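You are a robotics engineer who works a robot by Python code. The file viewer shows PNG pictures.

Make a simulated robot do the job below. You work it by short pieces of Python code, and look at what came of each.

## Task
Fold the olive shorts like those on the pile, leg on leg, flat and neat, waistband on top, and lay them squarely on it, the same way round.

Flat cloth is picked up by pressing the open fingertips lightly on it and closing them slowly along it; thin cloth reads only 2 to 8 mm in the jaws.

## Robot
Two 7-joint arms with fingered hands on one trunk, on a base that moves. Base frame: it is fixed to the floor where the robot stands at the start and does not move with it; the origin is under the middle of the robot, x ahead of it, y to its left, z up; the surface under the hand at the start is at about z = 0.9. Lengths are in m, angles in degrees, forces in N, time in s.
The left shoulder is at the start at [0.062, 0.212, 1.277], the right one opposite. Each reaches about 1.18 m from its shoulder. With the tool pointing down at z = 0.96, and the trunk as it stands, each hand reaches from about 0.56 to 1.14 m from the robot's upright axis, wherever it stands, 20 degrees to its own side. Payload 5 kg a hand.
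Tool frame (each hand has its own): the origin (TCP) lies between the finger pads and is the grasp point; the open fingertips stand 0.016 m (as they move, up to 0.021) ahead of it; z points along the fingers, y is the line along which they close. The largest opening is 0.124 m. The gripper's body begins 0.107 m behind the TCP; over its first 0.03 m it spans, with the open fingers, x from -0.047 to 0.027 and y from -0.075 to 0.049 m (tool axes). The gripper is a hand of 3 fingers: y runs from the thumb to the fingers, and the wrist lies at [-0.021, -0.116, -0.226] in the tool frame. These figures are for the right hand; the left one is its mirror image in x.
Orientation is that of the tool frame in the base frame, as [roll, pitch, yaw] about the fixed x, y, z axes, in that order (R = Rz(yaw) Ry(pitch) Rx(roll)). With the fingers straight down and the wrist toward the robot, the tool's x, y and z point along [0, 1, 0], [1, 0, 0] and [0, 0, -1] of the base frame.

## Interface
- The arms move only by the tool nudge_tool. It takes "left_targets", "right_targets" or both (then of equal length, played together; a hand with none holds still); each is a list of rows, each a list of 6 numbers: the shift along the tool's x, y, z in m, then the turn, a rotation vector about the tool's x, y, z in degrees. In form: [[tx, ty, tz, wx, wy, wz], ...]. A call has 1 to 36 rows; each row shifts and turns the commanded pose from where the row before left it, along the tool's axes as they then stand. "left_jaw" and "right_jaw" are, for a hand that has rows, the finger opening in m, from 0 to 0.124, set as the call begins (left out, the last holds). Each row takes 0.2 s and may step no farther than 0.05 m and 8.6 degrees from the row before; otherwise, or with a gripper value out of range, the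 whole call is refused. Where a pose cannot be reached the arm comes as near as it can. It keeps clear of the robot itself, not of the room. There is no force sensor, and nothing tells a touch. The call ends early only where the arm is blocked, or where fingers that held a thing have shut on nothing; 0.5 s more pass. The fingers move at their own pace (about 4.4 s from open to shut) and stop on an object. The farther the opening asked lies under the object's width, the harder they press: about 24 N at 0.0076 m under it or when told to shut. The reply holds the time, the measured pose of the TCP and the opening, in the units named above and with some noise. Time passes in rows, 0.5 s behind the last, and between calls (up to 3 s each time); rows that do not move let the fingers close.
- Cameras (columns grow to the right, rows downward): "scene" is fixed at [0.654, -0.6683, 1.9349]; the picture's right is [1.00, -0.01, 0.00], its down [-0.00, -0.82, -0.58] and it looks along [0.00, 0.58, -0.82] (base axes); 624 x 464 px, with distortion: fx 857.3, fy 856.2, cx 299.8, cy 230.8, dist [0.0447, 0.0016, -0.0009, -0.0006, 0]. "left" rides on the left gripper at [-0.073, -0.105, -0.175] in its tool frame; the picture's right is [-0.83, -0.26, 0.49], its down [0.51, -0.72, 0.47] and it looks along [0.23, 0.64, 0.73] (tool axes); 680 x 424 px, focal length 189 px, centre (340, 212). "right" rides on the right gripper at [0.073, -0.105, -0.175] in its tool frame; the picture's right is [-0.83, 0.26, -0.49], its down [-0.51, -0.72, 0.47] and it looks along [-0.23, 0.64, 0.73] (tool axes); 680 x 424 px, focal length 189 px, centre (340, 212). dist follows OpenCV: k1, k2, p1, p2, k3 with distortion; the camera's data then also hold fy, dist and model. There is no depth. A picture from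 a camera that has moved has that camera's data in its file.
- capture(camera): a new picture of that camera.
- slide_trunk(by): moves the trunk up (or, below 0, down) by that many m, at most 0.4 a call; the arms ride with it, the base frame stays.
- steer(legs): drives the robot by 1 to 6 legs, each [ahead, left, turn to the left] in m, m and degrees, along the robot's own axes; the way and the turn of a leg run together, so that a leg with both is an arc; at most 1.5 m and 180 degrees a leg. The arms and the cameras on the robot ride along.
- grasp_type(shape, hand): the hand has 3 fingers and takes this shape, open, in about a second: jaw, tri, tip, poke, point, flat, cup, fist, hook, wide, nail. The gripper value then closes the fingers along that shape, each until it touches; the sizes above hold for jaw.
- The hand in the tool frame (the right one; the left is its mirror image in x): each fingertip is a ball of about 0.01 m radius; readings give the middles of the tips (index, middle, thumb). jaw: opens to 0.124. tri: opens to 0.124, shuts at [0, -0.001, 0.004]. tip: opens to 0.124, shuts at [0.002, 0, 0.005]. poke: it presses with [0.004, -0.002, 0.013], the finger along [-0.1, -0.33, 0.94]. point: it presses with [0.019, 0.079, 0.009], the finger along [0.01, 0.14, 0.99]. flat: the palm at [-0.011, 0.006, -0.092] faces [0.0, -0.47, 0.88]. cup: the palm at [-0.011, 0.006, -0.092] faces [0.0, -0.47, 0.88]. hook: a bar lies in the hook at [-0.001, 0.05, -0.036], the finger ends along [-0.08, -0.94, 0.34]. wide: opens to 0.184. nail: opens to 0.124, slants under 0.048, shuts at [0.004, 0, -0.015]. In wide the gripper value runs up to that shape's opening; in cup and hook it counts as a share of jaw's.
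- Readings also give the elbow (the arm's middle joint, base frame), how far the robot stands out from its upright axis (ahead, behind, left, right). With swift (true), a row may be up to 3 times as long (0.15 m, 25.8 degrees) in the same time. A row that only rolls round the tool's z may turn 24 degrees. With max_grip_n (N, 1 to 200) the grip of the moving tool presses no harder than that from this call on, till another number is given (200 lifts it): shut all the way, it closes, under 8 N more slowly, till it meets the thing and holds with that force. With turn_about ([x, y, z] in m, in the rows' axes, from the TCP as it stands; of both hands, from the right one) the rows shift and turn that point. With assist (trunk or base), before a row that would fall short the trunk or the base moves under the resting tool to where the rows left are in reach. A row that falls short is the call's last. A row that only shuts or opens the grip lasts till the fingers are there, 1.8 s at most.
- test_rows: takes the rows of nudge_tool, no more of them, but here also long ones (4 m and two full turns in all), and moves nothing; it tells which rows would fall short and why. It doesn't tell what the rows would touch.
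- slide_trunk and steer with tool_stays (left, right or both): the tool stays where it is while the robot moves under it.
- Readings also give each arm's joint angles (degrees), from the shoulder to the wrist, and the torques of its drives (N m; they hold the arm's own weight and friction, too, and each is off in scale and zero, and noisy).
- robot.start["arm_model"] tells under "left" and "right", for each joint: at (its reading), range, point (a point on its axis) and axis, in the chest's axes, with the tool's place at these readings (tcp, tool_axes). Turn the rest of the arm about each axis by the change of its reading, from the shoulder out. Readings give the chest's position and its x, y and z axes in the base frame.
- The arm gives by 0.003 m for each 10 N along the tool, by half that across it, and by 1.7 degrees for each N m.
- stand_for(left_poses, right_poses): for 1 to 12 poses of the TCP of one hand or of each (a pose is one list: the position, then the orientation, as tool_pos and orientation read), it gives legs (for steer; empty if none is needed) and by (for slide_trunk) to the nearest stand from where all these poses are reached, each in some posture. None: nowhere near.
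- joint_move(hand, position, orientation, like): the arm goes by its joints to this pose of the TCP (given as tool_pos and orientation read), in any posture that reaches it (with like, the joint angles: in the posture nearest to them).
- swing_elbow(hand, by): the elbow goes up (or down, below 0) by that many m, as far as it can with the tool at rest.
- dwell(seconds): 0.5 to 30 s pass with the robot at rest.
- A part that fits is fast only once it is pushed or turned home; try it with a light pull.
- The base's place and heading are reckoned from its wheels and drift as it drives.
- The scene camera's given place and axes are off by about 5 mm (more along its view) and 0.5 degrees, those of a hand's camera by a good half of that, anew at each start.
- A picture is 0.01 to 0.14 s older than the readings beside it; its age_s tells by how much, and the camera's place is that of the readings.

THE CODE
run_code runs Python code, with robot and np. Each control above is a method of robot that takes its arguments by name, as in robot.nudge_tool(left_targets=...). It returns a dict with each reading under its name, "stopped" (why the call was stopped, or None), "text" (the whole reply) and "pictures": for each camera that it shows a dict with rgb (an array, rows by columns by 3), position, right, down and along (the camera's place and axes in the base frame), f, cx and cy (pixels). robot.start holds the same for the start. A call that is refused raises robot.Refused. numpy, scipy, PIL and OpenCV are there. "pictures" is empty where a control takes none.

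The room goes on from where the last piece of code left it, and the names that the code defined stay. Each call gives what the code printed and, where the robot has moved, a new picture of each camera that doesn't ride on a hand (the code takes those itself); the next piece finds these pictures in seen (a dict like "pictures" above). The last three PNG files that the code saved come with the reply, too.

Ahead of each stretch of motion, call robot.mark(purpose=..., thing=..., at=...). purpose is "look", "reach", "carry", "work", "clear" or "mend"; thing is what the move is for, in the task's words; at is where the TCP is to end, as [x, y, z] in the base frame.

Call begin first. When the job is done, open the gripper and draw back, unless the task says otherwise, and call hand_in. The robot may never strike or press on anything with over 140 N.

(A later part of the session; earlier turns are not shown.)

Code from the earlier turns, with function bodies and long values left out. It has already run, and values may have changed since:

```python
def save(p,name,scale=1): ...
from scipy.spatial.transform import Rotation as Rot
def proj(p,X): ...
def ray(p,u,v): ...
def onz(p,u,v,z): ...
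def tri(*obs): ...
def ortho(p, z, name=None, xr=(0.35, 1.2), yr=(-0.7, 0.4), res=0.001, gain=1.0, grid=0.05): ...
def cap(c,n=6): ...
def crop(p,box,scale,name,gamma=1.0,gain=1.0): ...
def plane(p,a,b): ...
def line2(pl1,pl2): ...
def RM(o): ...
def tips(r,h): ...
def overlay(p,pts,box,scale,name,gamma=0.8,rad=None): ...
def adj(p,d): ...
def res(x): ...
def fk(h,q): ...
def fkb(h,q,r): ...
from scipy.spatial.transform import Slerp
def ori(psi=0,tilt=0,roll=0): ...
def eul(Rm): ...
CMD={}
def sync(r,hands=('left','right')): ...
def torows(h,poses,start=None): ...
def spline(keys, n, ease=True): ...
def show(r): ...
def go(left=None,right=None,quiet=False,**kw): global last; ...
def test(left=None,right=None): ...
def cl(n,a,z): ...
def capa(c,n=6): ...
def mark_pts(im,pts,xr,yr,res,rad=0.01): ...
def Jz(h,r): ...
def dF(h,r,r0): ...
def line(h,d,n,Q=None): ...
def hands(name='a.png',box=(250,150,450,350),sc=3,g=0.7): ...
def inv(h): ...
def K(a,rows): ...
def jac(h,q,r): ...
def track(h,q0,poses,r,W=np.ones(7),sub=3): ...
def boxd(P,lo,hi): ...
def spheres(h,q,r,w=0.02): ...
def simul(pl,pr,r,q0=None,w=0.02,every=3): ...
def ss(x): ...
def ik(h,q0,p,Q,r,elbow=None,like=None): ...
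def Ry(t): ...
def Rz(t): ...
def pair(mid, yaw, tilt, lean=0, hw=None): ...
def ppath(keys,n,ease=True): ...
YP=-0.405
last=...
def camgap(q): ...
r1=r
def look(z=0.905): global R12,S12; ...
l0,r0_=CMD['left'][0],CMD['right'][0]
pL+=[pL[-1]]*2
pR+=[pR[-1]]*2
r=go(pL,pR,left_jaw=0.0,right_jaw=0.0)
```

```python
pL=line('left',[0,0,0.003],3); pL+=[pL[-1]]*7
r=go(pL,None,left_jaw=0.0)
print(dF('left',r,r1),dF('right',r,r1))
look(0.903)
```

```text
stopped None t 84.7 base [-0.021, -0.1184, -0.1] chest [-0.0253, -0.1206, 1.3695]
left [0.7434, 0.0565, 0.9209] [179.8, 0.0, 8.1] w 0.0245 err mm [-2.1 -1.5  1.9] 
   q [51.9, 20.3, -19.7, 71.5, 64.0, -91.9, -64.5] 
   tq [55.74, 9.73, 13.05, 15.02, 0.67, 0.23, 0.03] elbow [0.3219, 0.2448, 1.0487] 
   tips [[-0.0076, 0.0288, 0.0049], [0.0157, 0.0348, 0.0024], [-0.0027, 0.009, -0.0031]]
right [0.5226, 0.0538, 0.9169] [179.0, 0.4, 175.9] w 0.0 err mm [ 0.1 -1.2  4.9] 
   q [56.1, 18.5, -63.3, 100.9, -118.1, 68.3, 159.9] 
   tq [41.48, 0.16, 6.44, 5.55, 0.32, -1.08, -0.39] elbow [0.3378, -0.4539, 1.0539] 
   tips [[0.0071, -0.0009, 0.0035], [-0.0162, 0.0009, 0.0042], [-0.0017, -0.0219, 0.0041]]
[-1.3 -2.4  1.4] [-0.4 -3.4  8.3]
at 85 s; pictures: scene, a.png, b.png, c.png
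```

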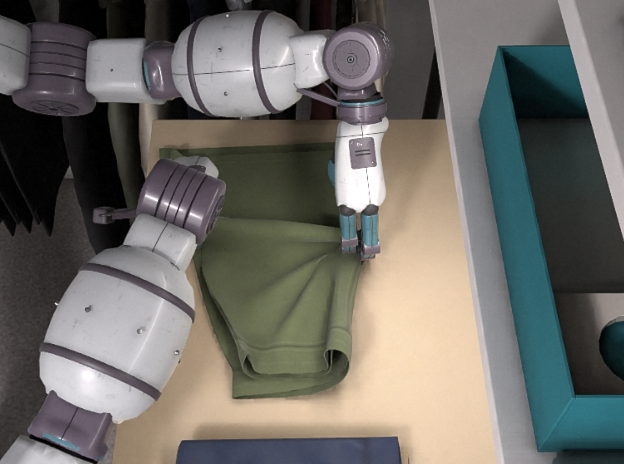

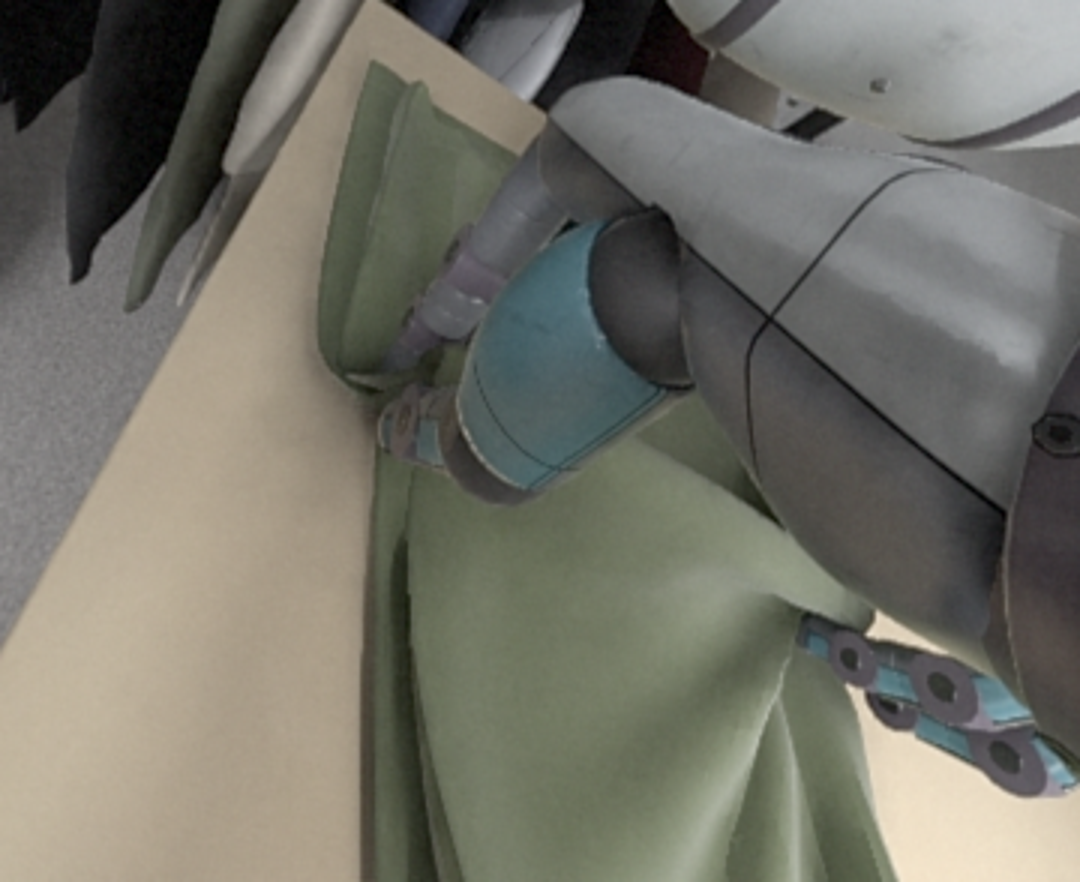

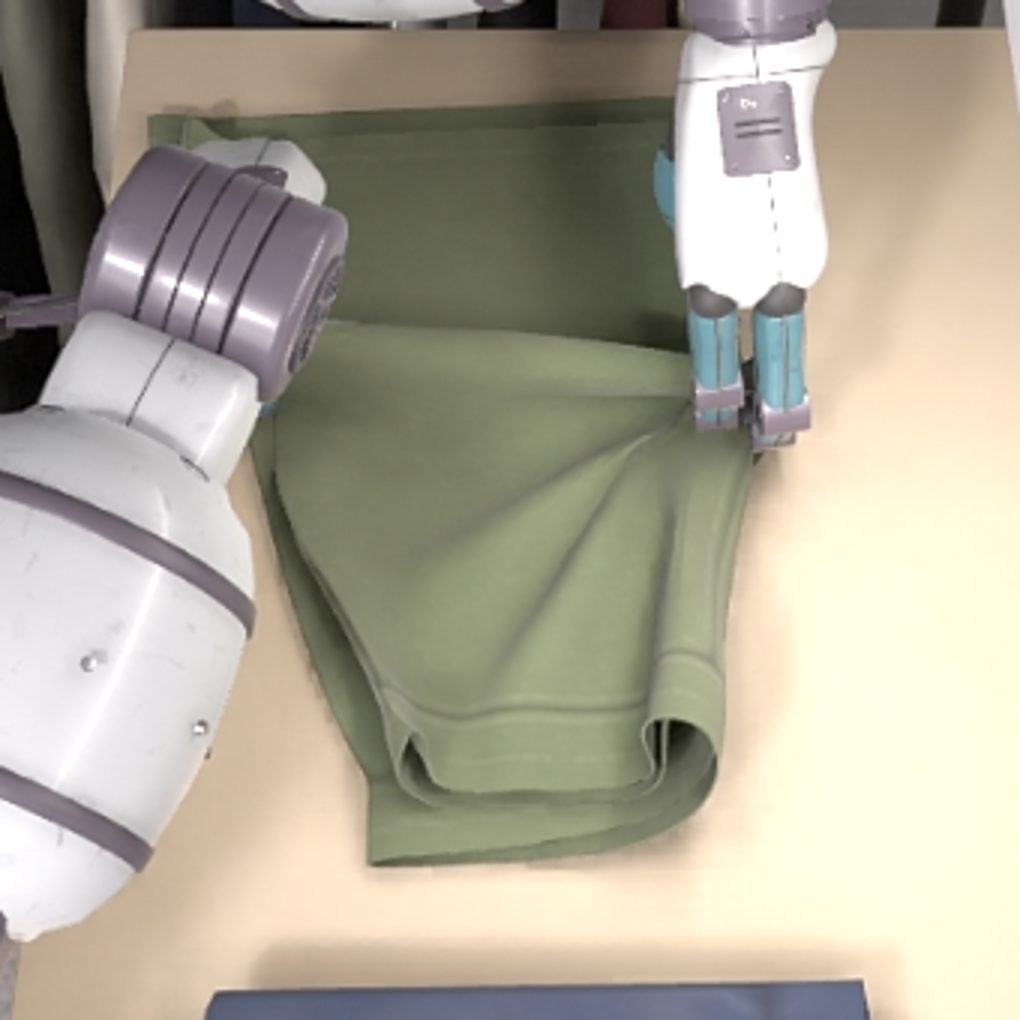

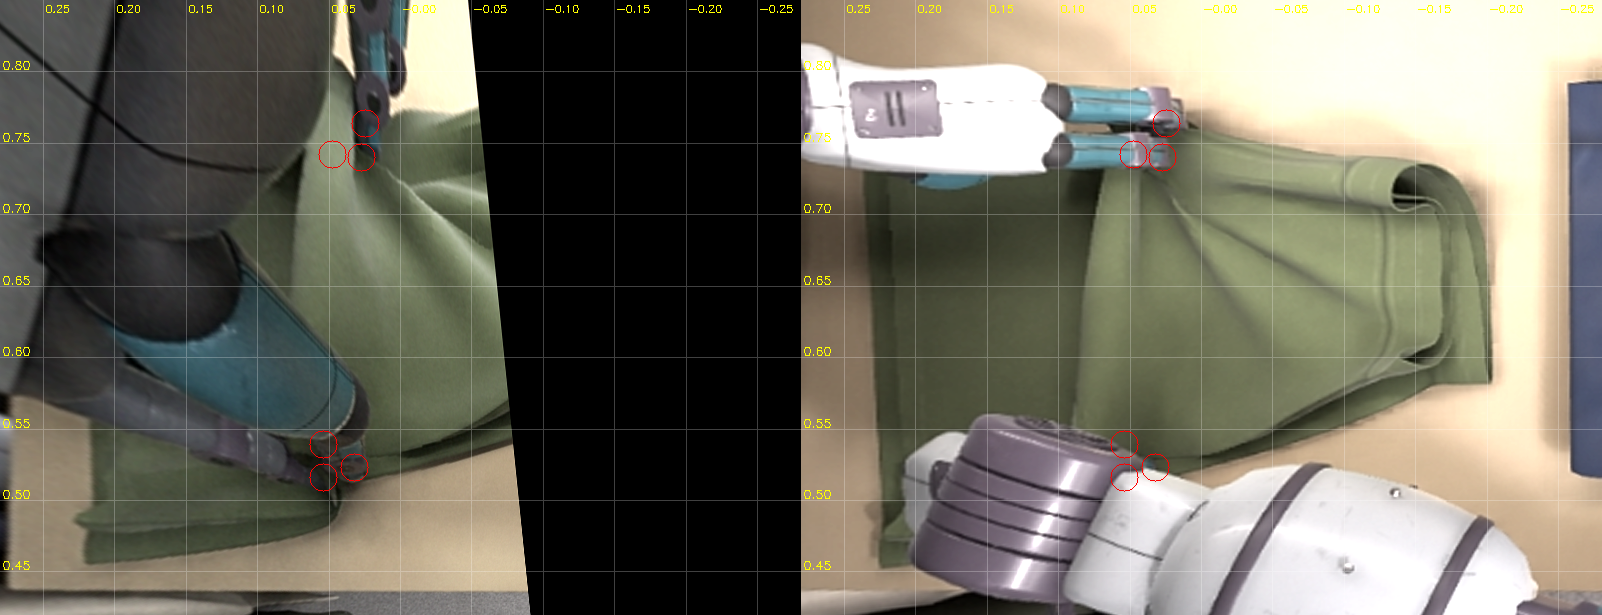

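```python
lc,rc=CMD['left'][0],CMD['right'][0]; print(lc,rc,np.linalg.norm(lc-rc))
half=0.112
M1=np.array([0.606,0.05,1.0])
(l1,Ql1),(r1p,Qr1)=pair(M1,-87.5,4)
def blend(h,p,Q,n,bow=None):
    p0,Q0=CMD[h]; sl=Slerp([0,1],Rot.from_matrix([Q0,Q])); s=np.arange(1,n+1)/n; s=0.5*s+0.5*(0.5-0.5*np.cos(np.pi*s))
    return [(p0+(p-p0)*np.array([si**1.4,si**1.4,si]),sl(si).as_matrix()) for si in s]
pL=blend('left',l1,Ql1,8); pR=blend('right',r1p,Qr1,8)
simul(pL,pR,last,every=4)
robot.mark(purpose='carry',thing='olive shorts onto the pile',at=[0.54,-0.295,0.955])
r=go(pL,pR)
R13=capa('right',4); crop(R13,(100,60,600,424),3,'a.png',0.7,1.2)
S13=capa('scene'); crop(S13,(80,60,450,450),3,'b.png',0.8,1.2)
L13=capa('left',4); crop(L13,(100,60,600,424),3,'c.png',0.7,1.2)
```

```text
[0.7455 0.058  0.919 ] [0.5225 0.055  0.912 ] 0.22313000694662302
0 [ 52  20 -20  71  64 -92 -65] [0.32 0.25 1.05] 0.000 [  56   18  -63  101 -117   69  159] [ 0.34 -0.45  1.06] 0.000  | 0.025 elbow-clothes | 0.077 thumbbase-table | arms 0.050 bulb-knuckle
4 [ 53  21 -18  75  68 -97 -64] [0.33 0.25 1.06] 0.000 [  61   18  -63  104 -114   75  161] [ 0.36 -0.45  1.08] 0.000  | 0.017 elbow-clothes | 0.115 elbow-table | arms 0.051 bulb-knuckle
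7 [ 53  22 -17  78  70 -99 -63] [0.33 0.26 1.06] 0.000 [  63   18  -63  106 -112   79  162] [ 0.37 -0.45  1.1 ] 0.000  | 0.012 elbow-clothes | 0.125 elbow-table | arms 0.055 bulb-knuckle
stopped None t 87.4 base [-0.021, -0.1184, -0.1] chest [-0.0238, -0.1199, 1.3693]
left [0.717, 0.0553, 0.9998] [176.1, -0.2, 2.7] w 0.0177 err mm [-0.9  0.4 -0.2] 
   q [52.8, 22.0, -17.2, 79.0, 70.4, -99.1, -62.5] 
   tq [59.39, 9.62, 13.13, 14.9, 1.44, 0.3, -0.03] elbow [0.324, 0.2599, 1.0589] 
   tips [[-0.009, 0.0304, 0.0054], [0.0148, 0.0319, 0.004], [-0.0026, 0.01, -0.0015]]
right [0.4939, 0.0449, 1.0003] [-176.0, -0.1, -177.6] w 0.0 err mm [-0.2 -0.2  0.3] 
   q [62.5, 17.6, -62.5, 106.6, -112.3, 79.6, 162.3] 
   tq [49.7, -2.08, 10.24, 7.04, 0.84, -1.22, -0.4] elbow [0.3729, -0.447, 1.093] 
   tips [[0.0071, -0.0009, 0.0035], [-0.0162, 0.0009, 0.0042], [-0.0024, -0.0202, 0.0037]]
at 87 s; pictures: scene, a.png, b.png, c.png
```

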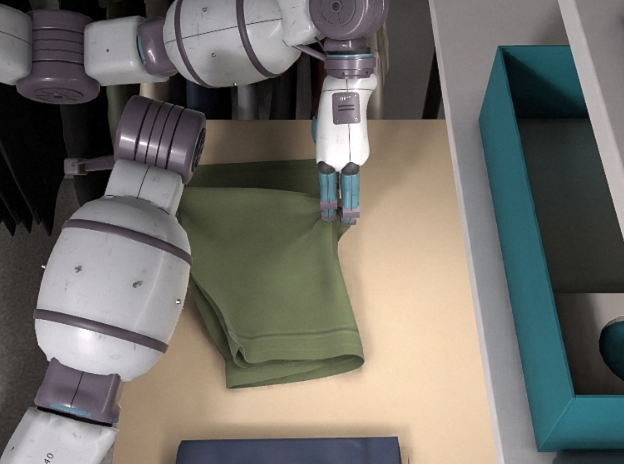

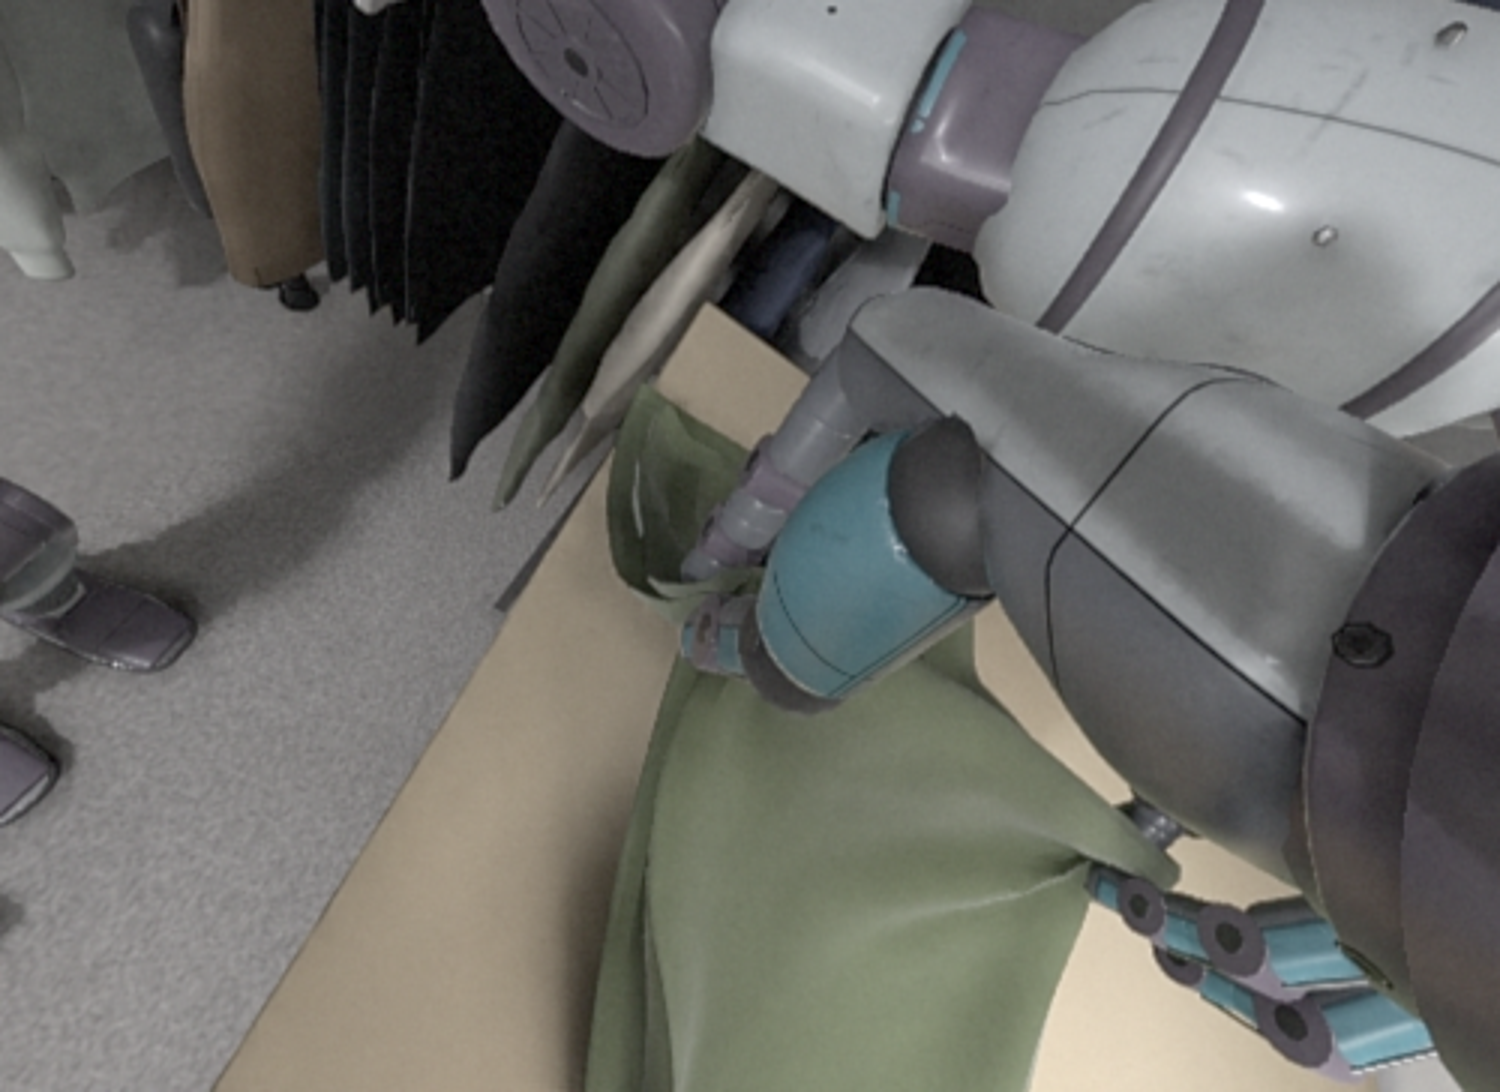

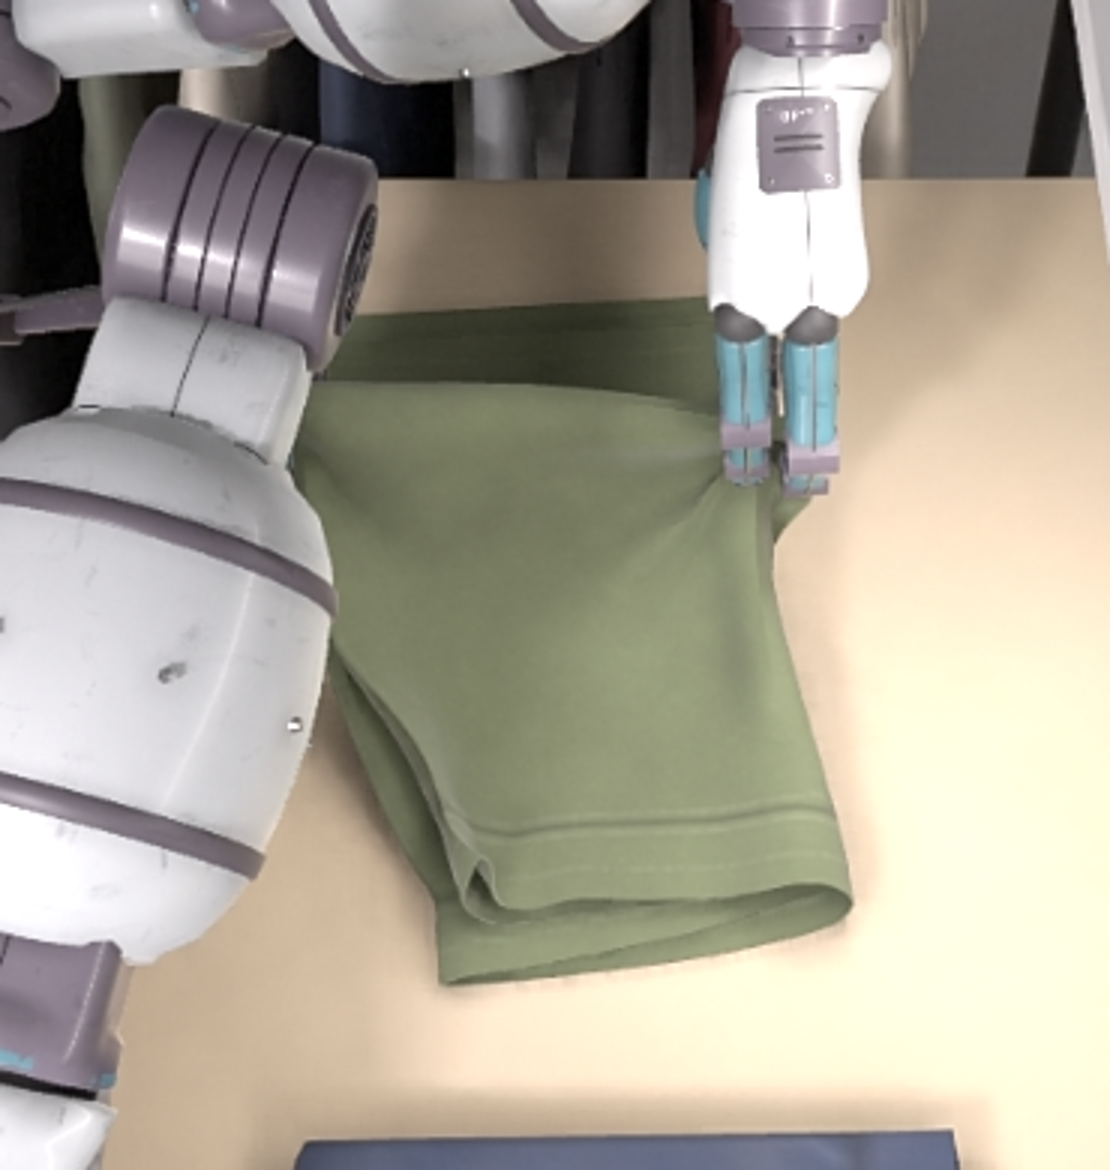

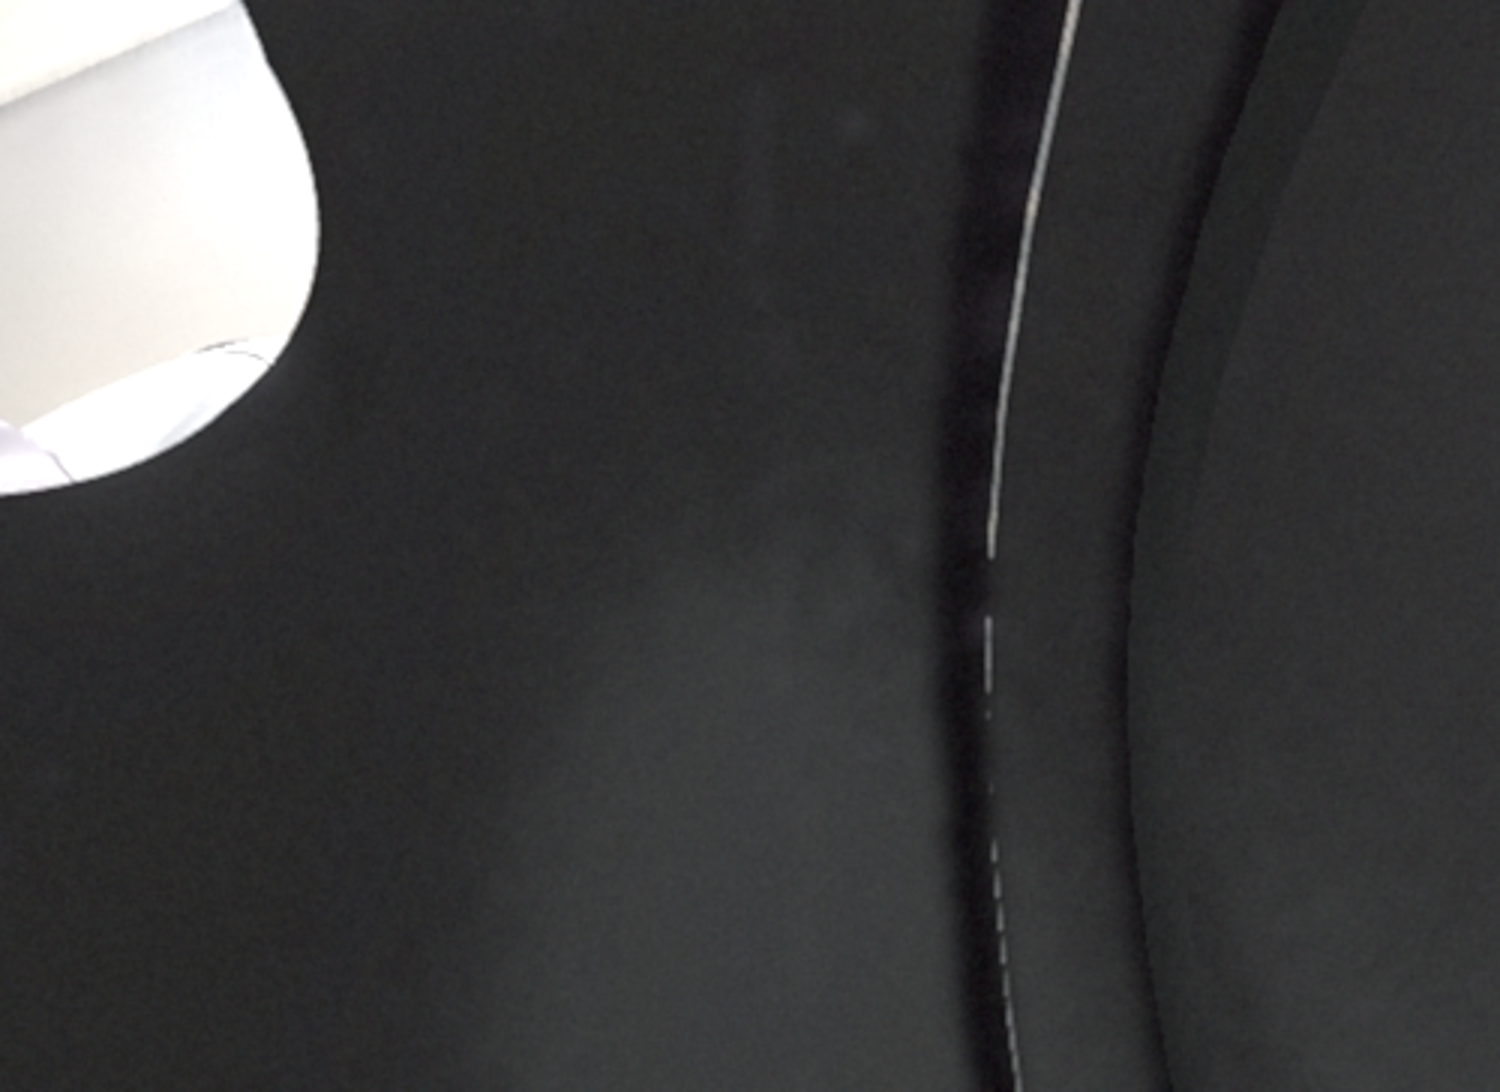

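```python
liftK=[[*M1,-87.5,4,0],[0.585,0.04,1.07,-85,10,0],[0.572,0.02,1.14,-81,16,0],[0.57,-0.01,1.195,-74,21,0]]
A1=ppath(liftK,9)
carK=[liftK[-1],[0.60,-0.13,1.205,-50,30,0],[0.665,-0.29,1.2,-20,42,0],[0.78,YP,1.175,0.8,52,0]]
layK=[carK[-1],[0.70,YP,1.115,0.8,50,0],[0.61,YP,1.03,0.8,47,0],[0.54,YP,0.96,0.8,45,0]]
A2=ppath(carK,16);A3=ppath(layK,9)
PL=A1[0]+A2[0]+A3[0]; PR=A1[1]+A2[1]+A3[1]
simul(PL,PR,last,every=3)
txt=robot.test_rows(left_targets=torows('left',PL),right_targets=torows('right',PR))['text']; print(txt[:400])
if txt.startswith('every'):
    r=go(*A1)
    R13=capa('right',4); crop(R13,(100,60,600,424),3,'a.png',0.7,1.2)
    S13=capa('scene'); crop(S13,(80,20,450,450),3,'b.png',0.8,1.2)
```

```text
0 [  53   22  -16   80   72 -100  -61] [0.32 0.26 1.06] 0.000 [  64   17  -62  108 -112   82  163] [ 0.38 -0.45  1.1 ] 0.000  | 0.008 elbow-clothes | 0.129 elbow-table | arms 0.058 bulb-knuckle
3 [  52   22  -11   88   77 -101  -53] [0.32 0.27 1.06] 0.000 [  71   16  -62  111 -106   92  168] [ 0.41 -0.43  1.15] 0.000  | 0.005 elbow-clothes | 0.168 elbow-pile | arms 0.073 bulb-knuckle
6 [  53   21   -6   94   78 -100  -42] [0.33 0.26 1.06] 0.000 [ 79  16 -59 112 -97 102 167] [ 0.44 -0.44  1.21] 0.000  | 0.012 elbow-clothes | 0.214 elbow-pile | arms 0.101 bulb-knuckle
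9 [ 52  20  -5  99  76 -96 -35] [0.32 0.25 1.05] 0.000 [ 81  18 -58 113 -93 106 161] [ 0.44 -0.45  1.23] 0.000  | 0.020 elbow-clothes | 0.229 bulb-shelf | arms 0.124 bulb-knuckle
12 [ 49  17  -5 107  66 -88 -26] [0.31 0.23 1.03] 0.000 [ 82  25 -57 114 -89 111 146] [ 0.43 -0.51  1.24] 0.000  | 0.043 elbow-clothes | 0.226 bulb-shelf | arms 0.126 cam-knuckle
15 [ 43  10  -9 117  43 -78 -12] [0.28 0.17 0.98] 0.000 [ 82  36 -56 115 -90 115 118] [ 0.39 -0.59  1.26] 0.000  | 0.086 pip-shelf | 0.204 wrist-boxes | arms 0.126 cam-knuckle
18 [ 36  -5 -19 120   2 -66   2] [0.23 0.04 0.95] 0.000 [  82   49  -56  111 -100  111   76] [ 0.32 -0.67  1.28] 0.000  | 0.079 pip-shelf | 0.166 wrist-boxes | arms 0.126 cam-knuckle
21 [ 32 -18 -24 109 -29 -53  14] [ 0.19 -0.07  0.96] 0.000 [  81   53  -57  101 -107  102   47] [ 0.29 -0.7   1.28] 0.000  | 0.058 pip-shelf | 0.098 thumbbase-shelf | arms 0.126 cam-knuckle
24 [ 34 -23 -25  97 -50 -46  29] [ 0.2  -0.11  0.98] 0.002 [  81   53  -57   90 -110   94   30] [ 0.3  -0.69  1.28] 0.000  | 0.047 pip-shelf | 0.044 thumbbase-shelf | arms 0.127 cam-knuckle
27 [ 23 -22 -29 104 -53 -46  30] [ 0.13 -0.1   0.95] 0.000 [  75   59  -57  101 -108   92   35] [ 0.25 -0.73  1.27] 0.000  | 0.116 bulb-table | 0.107 wrist-shelf | arms 0.126 cam-knuckle
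30 [  7 -18 -35 111 -62 -43  37] [-0.   -0.08  0.92] 0.000 [  64   69  -60  115 -110   84   42] [ 0.17 -0.77  1.26] 0.000  | 0.098 thumbbase-pile | 0.116 knuckle-pile | arms 0.126 cam-knuckle
33 [ -2 -16 -38 112 -70 -41  45] [-0.07 -0.06  0.92] 0.000 [  57   73  -63  120 -113   78   45] [ 0.13 -0.78  1.26] 0.000  | 0.065 thumbbase-table | 0.073 knuckle-pile | arms 0.126 cam-knuckle
every row is in reach
left fingertips at the last pose, as now bent (base frame): [[0.563, -0.301, 0.977], [0.564, -0.277, 0.98], [0.544, -0.296, 0.968]]
right fingertips at the last pose, as now bent (base frame): [[0.545, -0.524, 0.96], [0.543, -0.501, 0.958], [0.559, -0.515, 0.974]]
stopped None t 90.2 base [-0.021, -0.1184, -0.1] chest [-0.0242, -0.1199, 1.3696]
left [0.6762, 0.0213, 1.1953] [158.8, 0.1, 16.1] w 0.0177 err mm [-1.5  0.4  0.3] 
   q [53.1, 23.4, -7.9, 97.9, 80.2, -94.2, -36.5] 
   tq [54.8, 10.46, 12.49, 14.19, 1.33, 1.15, -0.02] elbow [0.322, 0.276, 1.067] 
   tips [[-0.009, 0.0304, 0.0054], [0.0152, 0.031, 0.0037], [-0.002, 0.01, -0.0022]]
right [0.4617, -0.0408, 1.1958] [-159.1, -0.1, -164.1] w 0.0 err mm [-0.6  0.1  0.8] 
   q [86.7, 20.0, -64.7, 112.7, -89.7, 98.3, 164.3] 
   tq [52.24, 1.2, 10.99, 0.4, 0.39, -0.8, -0.45] elbow [0.4462, -0.4659, 1.2732] 
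   tips [[0.0071, -0.0004, 0.0044], [-0.0162, 0.0009, 0.0042], [-0.0013, -0.0218, 0.0041]]
at 91 s; pictures: scene, a.png, b.png
```

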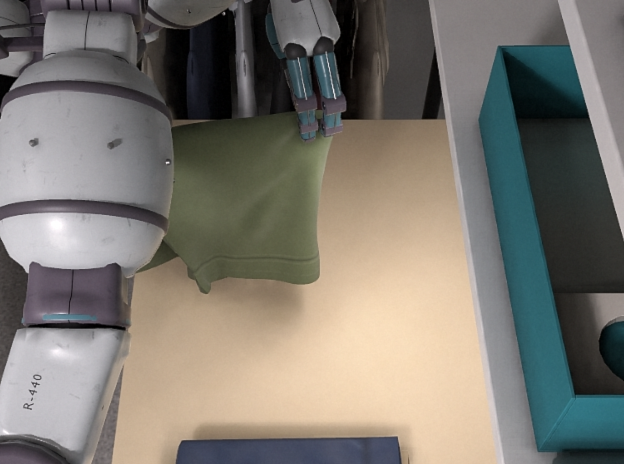

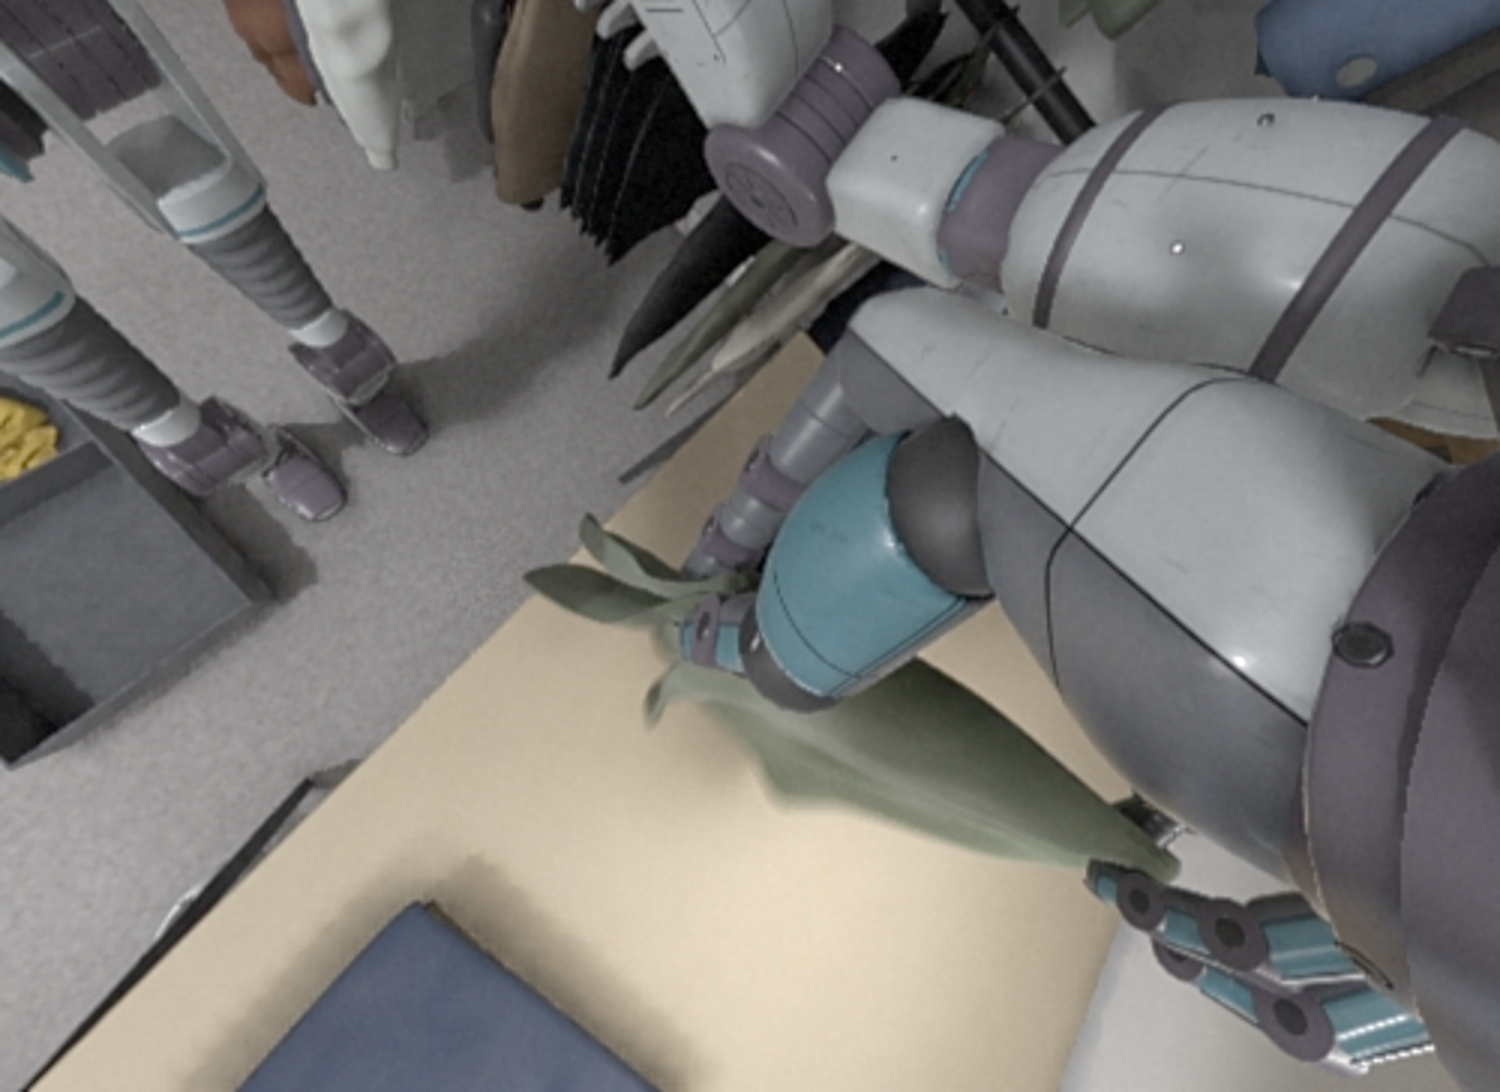

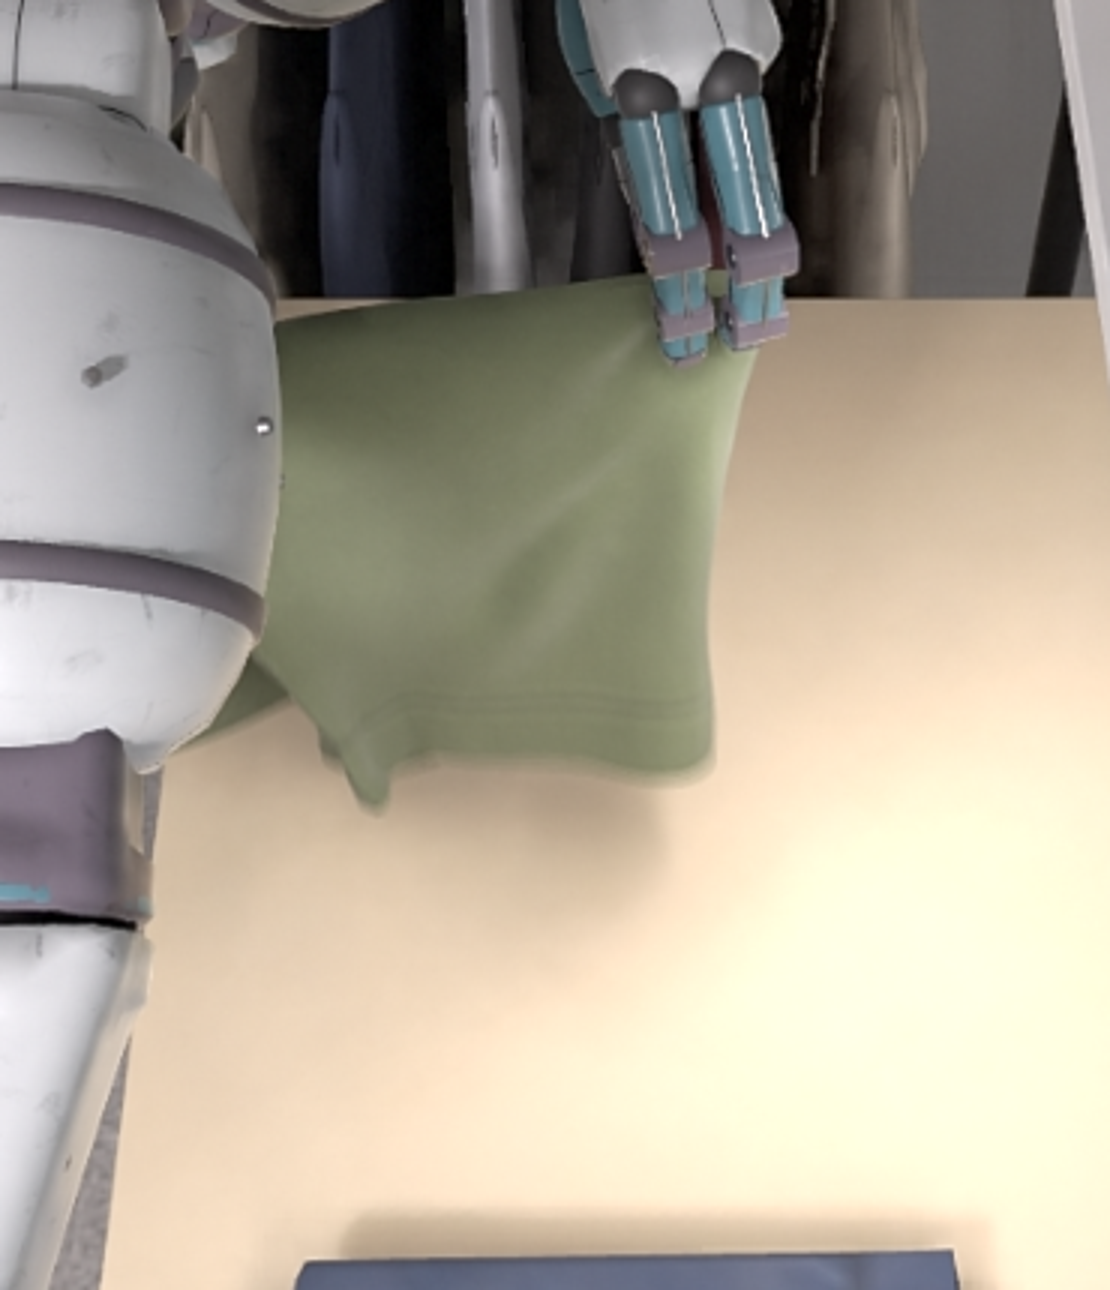

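```python
S14=capa('scene',3); L14=capa('left',3); R14=capa('right',3)
def ony(p,u,v,y):
    d=ray(p,u,v); return p['position']+d*(y-p['position'][1])/d[1]
print(tips(last,'left'),tips(last,'right'))
for (u,v),ys in [((318,281),(-0.02,0,0.02)),((206,293),(-0.07,-0.05,-0.03)),((290,112),(0.01,0.02,0.03)),((135,272),(-0.05,-0.03))]: print((u,v),[np.round(ony(S14,u,v,y),3) for y in ys])
crop(L14,(0,0,680,424),2,'a.png',0.7,1.1); crop(R14,(0,0,680,424),2,'b.png',0.7,1.1)
print(proj(L14,np.array([[0.13,-0.85,1.26],[0.3,-0.77,1.28]])),proj(R14,np.array([[0.13,-0.85,1.26]])))
```

```text
[[ 0.67596436 -0.01030015  1.20127454]
 [ 0.69920284 -0.00353508  1.20303422]
 [ 0.67665279  0.01255491  1.20097084]] [[ 0.45539738 -0.04461598  1.19184459]
 [ 0.47745319 -0.03699626  1.19152701]
 [ 0.46893695 -0.06143513  1.19974438]]
(318, 281) [array([ 0.698, -0.02 ,  0.895]), array([0.7  , 0.   , 0.863]), array([0.701, 0.02 , 0.831])]
(206, 293) [array([ 0.545, -0.07 ,  0.946]), array([ 0.541, -0.05 ,  0.913]), array([ 0.538, -0.03 ,  0.88 ])]
(290, 112) [array([0.659, 0.01 , 1.213]), array([0.659, 0.02 , 1.202]), array([0.659, 0.03 , 1.192])]
(135, 272) [array([ 0.451, -0.05 ,  0.969]), array([ 0.445, -0.03 ,  0.938])]
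[[513.23998217 -19.43840439]
 [460.33213867  13.04900339]] [[nan nan]]
at 93 s; pictures: a.png, b.png
```

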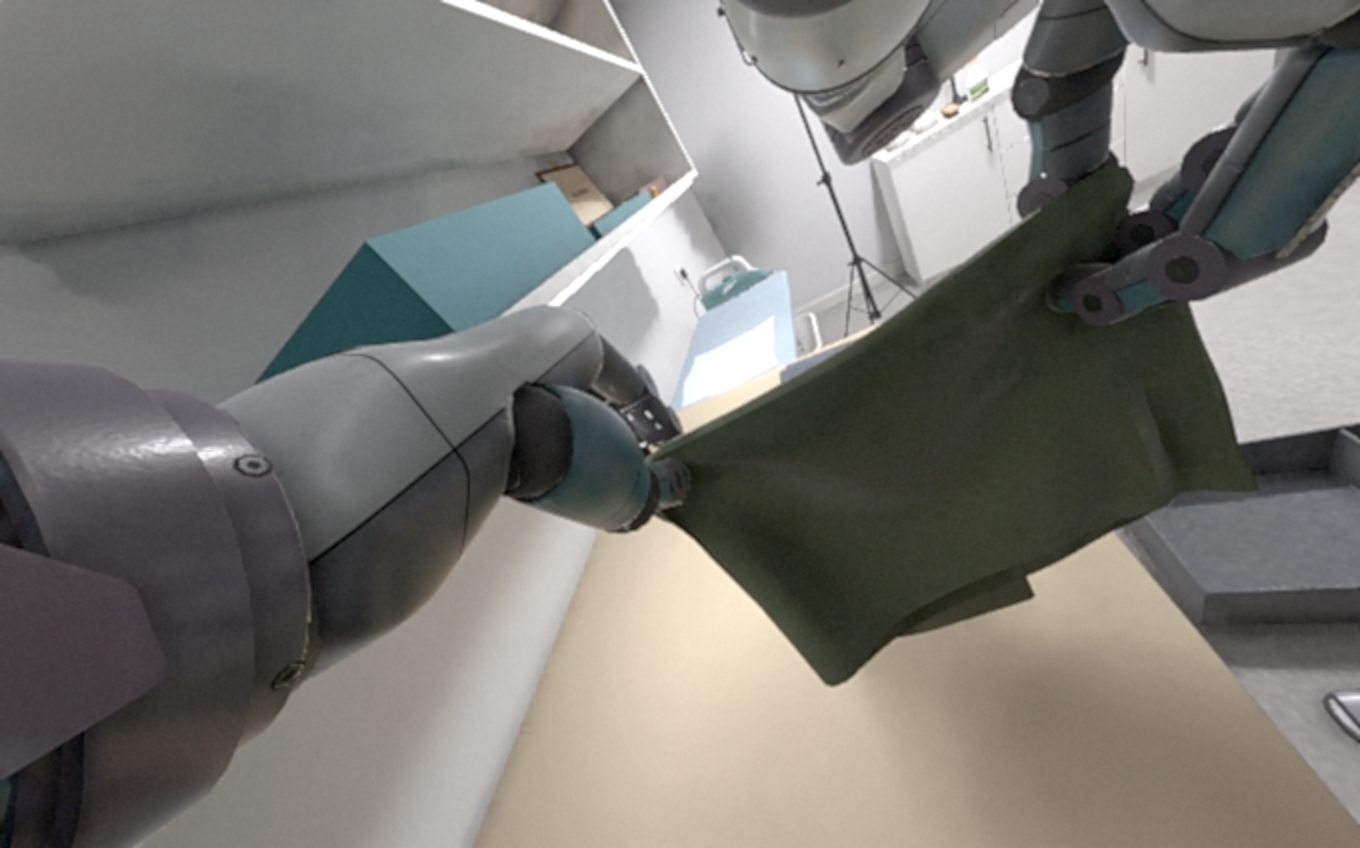

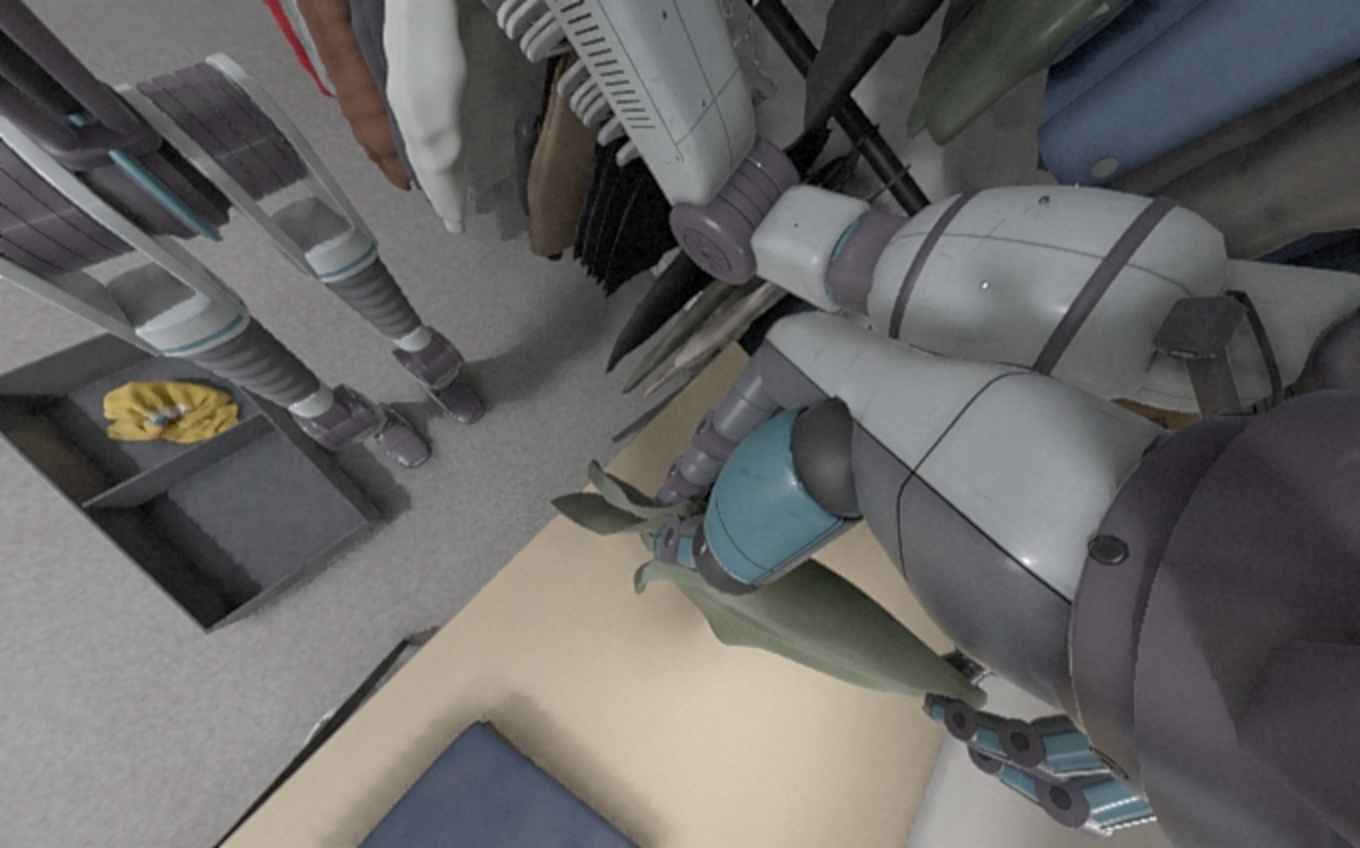

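```python
print('waist outer (top leg)',tri((S14,206,293),(R14,319,296)))
print('waist centre',tri((S14,318,281),(R14,361,322)))
print('hem outer inner-layer',tri((L14,627,245),(R14,276,250)))
print('hem outer outer-layer',tri((L14,588,247),(R14,297,231)))
print('crest right',tri((L14,562,85),(R14,345,256)))
print('crest left',tri((L14,325,227),(R14,491,347)))
crop(S14,(100,90,380,320),4,'a.png',0.8,1.2)
crop(L14,(300,50,660,360),3,'b.png',0.55,1.6)
crop(R14,(250,200,520,380),5,'c.png',0.7,1.2)
```

```text
waist outer (top leg) (array([ 0.54883361, -0.08746025,  0.97600165]), [0.0006090643900918751, 0.0006090643900919026])
waist centre (array([ 0.69141779, -0.05860065,  0.94514813]), [0.007665766606158272, 0.007665766606158147])
hem outer inner-layer (array([ 0.40125553, -0.06943413,  0.98118757]), [0.017040951365799483, 0.017040951365799473])
hem outer outer-layer (array([ 0.42495258, -0.03493528,  1.02014377]), [0.011071447180761106, 0.011071447180761146])
crest right (array([ 0.45318026, -0.04765999,  1.22566307]), [0.002902851903025747, 0.002902851903025662])
crest left (array([0.68079112, 0.00448129, 1.21716271]), [0.00030233084266608926, 0.0003023308426659526])
at 93 s; pictures: a.png, b.png, c.png
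```

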